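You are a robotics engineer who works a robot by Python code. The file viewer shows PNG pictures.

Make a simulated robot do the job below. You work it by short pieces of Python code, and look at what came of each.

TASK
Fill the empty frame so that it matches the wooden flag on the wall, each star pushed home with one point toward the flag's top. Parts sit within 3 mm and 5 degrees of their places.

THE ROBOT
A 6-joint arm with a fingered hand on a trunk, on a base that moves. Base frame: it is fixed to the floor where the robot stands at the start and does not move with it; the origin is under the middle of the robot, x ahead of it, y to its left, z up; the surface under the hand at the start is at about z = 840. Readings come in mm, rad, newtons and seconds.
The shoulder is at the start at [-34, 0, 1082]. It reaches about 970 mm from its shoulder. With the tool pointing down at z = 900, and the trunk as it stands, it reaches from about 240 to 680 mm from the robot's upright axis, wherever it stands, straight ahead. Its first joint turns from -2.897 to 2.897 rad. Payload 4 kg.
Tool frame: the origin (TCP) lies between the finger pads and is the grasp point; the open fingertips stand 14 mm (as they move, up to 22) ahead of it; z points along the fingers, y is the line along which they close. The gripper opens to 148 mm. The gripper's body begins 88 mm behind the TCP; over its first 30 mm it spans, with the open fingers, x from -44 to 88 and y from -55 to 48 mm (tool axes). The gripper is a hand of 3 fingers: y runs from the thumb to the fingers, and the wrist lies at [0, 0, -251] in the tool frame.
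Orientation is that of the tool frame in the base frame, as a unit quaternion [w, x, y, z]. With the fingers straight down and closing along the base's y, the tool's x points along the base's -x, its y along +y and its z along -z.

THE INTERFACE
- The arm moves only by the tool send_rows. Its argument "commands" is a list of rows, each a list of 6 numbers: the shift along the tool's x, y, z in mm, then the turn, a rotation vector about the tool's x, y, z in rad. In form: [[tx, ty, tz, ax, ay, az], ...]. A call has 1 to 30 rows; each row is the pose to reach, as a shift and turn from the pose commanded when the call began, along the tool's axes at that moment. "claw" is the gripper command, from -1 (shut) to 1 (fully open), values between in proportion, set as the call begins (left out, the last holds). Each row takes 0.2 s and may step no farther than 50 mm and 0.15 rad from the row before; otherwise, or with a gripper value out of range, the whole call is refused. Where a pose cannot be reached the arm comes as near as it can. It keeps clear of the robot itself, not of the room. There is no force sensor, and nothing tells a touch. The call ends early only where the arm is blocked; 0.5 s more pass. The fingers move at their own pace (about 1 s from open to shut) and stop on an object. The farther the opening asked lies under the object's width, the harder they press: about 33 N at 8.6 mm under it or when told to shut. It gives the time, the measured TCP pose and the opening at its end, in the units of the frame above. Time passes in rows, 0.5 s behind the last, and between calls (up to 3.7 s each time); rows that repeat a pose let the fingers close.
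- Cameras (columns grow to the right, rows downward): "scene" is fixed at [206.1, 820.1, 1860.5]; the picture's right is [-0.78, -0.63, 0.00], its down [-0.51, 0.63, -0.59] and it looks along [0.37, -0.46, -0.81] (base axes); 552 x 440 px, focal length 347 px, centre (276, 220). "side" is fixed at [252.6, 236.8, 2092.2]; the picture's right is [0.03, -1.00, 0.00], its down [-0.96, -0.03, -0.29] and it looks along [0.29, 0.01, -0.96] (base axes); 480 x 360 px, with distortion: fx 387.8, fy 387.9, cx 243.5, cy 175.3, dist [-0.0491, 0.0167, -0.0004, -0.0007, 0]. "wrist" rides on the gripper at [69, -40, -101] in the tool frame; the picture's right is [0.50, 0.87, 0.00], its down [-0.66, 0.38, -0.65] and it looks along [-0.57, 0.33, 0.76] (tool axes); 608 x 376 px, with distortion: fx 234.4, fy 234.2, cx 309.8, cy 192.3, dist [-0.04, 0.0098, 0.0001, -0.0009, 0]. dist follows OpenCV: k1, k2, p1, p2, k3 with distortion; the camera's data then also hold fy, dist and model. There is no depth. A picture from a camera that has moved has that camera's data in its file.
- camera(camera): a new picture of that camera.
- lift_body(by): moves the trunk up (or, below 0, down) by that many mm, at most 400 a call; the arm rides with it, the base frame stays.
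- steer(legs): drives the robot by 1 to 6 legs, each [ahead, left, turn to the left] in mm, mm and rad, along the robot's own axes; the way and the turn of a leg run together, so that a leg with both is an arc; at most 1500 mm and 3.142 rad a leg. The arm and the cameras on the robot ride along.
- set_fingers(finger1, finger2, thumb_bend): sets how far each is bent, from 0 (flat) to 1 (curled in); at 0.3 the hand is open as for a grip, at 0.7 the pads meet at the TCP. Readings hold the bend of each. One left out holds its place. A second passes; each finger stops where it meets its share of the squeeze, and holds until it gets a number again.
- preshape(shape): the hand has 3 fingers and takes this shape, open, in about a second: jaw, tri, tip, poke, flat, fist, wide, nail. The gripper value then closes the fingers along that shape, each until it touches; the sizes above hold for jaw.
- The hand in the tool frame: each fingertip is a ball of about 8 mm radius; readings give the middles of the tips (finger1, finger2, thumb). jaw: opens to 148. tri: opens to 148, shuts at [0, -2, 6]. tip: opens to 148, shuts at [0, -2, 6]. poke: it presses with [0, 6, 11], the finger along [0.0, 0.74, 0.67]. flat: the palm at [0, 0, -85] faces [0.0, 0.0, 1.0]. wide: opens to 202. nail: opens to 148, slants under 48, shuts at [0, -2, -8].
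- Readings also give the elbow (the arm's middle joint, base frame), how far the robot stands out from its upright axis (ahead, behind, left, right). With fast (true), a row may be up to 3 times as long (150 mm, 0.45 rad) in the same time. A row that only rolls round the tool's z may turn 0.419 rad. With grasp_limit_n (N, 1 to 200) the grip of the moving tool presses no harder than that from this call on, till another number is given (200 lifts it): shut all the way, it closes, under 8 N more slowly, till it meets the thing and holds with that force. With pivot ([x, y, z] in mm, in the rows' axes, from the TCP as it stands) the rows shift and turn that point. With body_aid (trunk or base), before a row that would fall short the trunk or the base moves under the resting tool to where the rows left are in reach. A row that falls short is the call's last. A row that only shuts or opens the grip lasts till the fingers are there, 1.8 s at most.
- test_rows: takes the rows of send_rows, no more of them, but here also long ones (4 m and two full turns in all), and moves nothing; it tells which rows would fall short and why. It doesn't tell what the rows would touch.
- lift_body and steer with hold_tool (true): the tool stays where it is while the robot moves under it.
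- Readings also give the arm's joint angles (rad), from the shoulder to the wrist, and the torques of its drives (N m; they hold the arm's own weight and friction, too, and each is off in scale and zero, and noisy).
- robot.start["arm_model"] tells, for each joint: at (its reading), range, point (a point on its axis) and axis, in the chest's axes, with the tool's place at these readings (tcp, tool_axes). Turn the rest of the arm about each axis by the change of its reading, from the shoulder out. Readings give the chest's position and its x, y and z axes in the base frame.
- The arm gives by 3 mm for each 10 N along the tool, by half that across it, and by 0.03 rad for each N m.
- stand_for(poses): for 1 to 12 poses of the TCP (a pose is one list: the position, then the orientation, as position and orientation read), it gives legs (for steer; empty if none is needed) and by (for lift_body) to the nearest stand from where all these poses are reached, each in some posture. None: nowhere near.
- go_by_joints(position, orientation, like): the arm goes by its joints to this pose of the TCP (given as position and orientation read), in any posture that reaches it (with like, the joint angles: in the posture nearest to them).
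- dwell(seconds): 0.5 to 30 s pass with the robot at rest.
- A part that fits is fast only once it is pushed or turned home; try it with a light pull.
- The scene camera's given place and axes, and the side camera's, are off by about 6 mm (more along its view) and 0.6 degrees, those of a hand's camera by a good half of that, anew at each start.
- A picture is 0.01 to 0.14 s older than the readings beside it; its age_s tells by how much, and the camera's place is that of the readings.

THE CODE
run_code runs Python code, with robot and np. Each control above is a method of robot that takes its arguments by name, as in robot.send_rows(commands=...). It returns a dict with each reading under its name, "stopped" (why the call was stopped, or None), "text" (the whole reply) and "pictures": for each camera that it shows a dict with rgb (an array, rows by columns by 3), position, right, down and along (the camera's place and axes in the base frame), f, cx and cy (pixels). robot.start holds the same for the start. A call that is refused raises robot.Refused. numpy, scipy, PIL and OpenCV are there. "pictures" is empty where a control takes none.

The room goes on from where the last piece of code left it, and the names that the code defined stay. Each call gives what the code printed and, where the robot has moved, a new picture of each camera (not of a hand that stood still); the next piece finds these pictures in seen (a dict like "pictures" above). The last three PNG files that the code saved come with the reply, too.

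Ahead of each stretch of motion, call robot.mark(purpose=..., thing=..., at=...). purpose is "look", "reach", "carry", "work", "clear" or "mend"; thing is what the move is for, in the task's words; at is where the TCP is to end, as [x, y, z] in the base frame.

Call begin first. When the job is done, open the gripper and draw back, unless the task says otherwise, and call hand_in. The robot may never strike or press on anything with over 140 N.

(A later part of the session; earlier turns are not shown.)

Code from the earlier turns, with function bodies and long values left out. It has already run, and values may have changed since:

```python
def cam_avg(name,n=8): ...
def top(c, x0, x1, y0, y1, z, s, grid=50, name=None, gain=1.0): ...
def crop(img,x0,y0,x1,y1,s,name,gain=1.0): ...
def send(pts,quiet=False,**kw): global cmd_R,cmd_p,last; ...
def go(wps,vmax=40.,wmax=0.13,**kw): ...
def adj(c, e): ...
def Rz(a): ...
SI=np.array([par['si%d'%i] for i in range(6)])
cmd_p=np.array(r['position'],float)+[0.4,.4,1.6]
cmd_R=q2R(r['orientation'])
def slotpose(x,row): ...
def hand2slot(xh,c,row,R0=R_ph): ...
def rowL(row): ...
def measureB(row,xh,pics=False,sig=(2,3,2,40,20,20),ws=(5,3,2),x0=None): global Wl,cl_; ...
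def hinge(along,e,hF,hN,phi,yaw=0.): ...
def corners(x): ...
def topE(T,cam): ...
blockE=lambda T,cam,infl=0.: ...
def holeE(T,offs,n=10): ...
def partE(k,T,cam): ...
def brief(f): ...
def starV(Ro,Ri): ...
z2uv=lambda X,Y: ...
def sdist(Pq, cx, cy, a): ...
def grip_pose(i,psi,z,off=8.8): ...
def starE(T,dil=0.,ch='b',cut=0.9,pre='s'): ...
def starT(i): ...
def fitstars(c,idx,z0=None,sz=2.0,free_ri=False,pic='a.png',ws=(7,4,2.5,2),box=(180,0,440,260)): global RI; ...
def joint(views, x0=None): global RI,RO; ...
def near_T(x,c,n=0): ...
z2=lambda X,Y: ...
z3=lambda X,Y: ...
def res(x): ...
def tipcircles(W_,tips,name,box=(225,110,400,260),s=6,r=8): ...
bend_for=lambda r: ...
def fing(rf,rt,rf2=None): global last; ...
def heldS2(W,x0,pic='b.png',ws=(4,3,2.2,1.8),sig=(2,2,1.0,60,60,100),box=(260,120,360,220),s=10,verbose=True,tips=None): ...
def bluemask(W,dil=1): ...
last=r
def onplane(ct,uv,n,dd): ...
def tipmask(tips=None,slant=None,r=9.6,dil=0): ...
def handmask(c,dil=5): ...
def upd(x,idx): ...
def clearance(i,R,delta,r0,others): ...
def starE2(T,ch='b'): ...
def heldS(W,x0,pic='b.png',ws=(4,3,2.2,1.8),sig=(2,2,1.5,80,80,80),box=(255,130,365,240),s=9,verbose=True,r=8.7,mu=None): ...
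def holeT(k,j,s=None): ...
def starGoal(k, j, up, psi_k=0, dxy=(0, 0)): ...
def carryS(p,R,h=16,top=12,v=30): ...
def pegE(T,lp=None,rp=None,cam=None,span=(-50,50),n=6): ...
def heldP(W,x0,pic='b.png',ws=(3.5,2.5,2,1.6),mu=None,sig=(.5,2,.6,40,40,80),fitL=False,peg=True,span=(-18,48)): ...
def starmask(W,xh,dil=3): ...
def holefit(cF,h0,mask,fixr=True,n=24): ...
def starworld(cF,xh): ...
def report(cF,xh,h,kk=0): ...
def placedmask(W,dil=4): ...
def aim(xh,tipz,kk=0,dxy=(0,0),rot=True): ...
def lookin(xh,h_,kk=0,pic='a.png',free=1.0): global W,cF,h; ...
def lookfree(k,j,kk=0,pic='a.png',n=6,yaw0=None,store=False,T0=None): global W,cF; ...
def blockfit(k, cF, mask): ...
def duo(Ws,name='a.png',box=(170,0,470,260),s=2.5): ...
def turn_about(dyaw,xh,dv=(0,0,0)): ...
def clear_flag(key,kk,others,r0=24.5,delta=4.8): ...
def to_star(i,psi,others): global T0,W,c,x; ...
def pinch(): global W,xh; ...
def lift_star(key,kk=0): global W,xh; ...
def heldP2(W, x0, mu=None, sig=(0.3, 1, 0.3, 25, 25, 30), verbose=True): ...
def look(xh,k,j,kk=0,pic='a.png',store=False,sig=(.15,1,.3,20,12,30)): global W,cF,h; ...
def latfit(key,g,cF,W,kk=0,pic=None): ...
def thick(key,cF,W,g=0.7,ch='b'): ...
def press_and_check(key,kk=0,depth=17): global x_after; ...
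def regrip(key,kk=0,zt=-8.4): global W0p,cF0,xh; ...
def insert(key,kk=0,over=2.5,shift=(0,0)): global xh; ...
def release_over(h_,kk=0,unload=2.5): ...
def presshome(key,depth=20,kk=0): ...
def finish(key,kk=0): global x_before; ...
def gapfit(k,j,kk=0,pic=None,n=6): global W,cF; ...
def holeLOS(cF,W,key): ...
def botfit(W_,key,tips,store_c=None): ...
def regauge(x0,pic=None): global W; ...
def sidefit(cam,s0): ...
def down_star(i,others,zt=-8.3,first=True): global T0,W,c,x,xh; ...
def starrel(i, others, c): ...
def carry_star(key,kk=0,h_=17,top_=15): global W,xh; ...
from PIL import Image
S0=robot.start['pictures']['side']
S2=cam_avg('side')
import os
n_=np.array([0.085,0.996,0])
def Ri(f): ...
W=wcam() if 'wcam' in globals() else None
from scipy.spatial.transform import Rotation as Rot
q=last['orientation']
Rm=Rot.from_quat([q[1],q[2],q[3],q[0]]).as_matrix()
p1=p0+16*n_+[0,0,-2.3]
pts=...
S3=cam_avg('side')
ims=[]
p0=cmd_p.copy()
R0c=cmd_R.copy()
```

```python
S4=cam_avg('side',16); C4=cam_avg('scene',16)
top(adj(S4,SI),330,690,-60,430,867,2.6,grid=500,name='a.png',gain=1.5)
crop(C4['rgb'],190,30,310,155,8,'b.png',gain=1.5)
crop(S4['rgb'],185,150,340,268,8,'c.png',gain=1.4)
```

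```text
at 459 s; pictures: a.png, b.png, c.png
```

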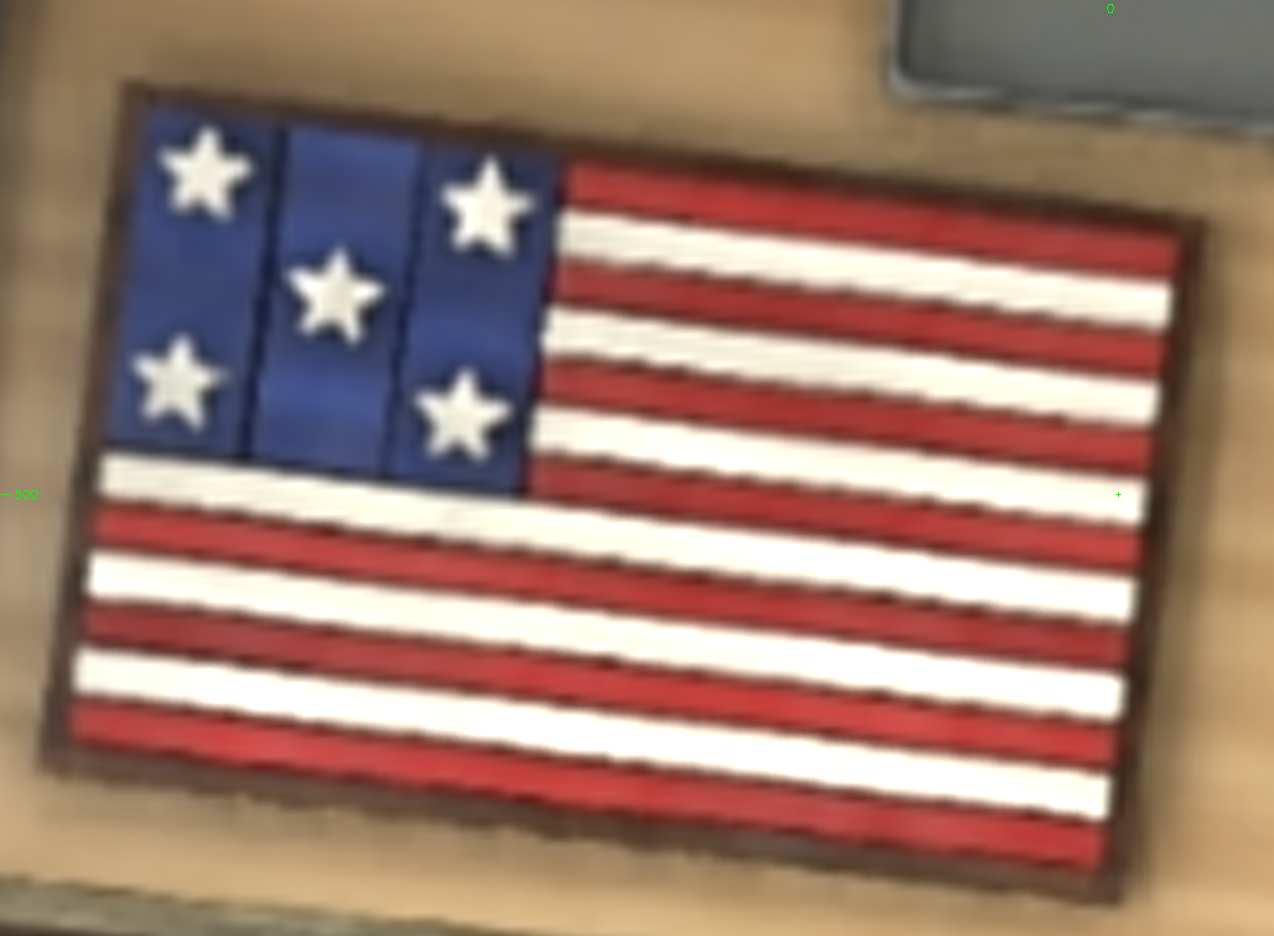

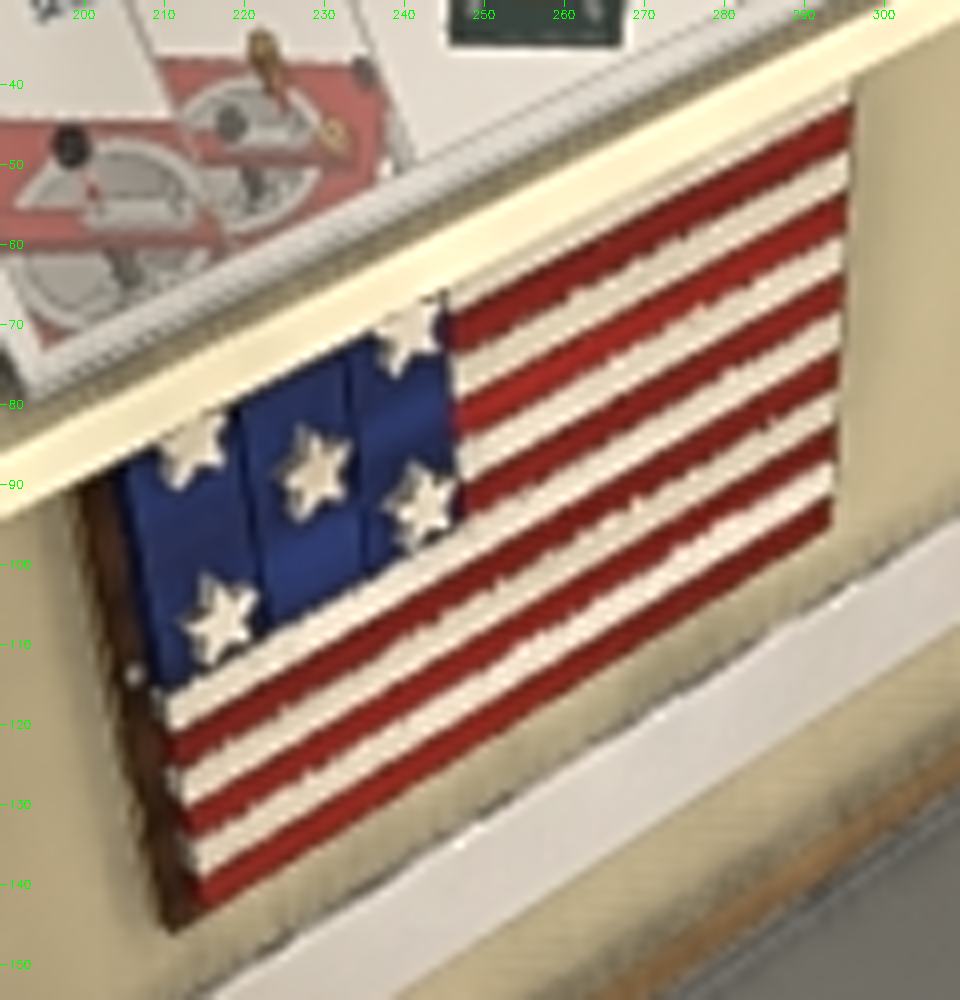

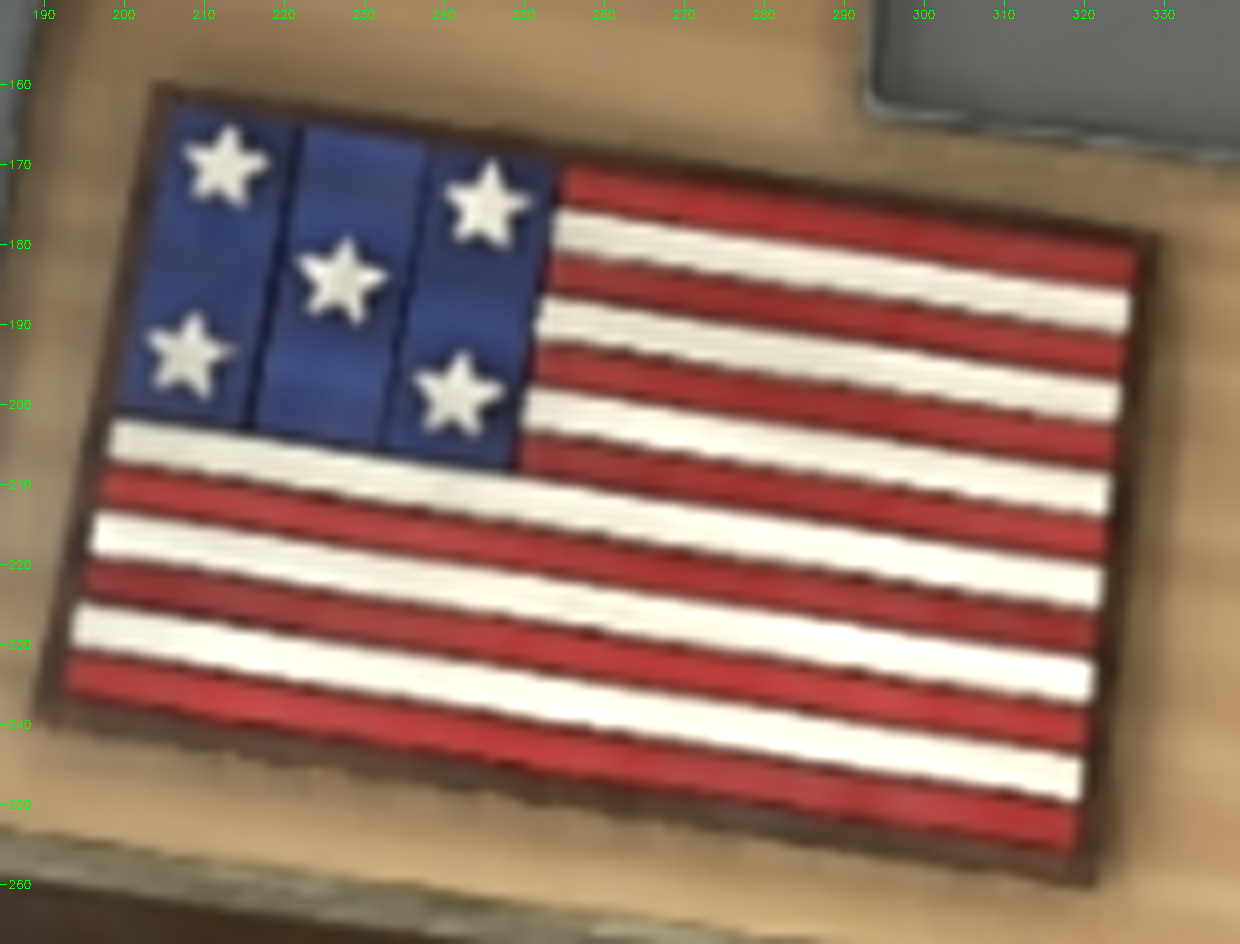

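Request:
hand_in()

```text
Handed in.
```

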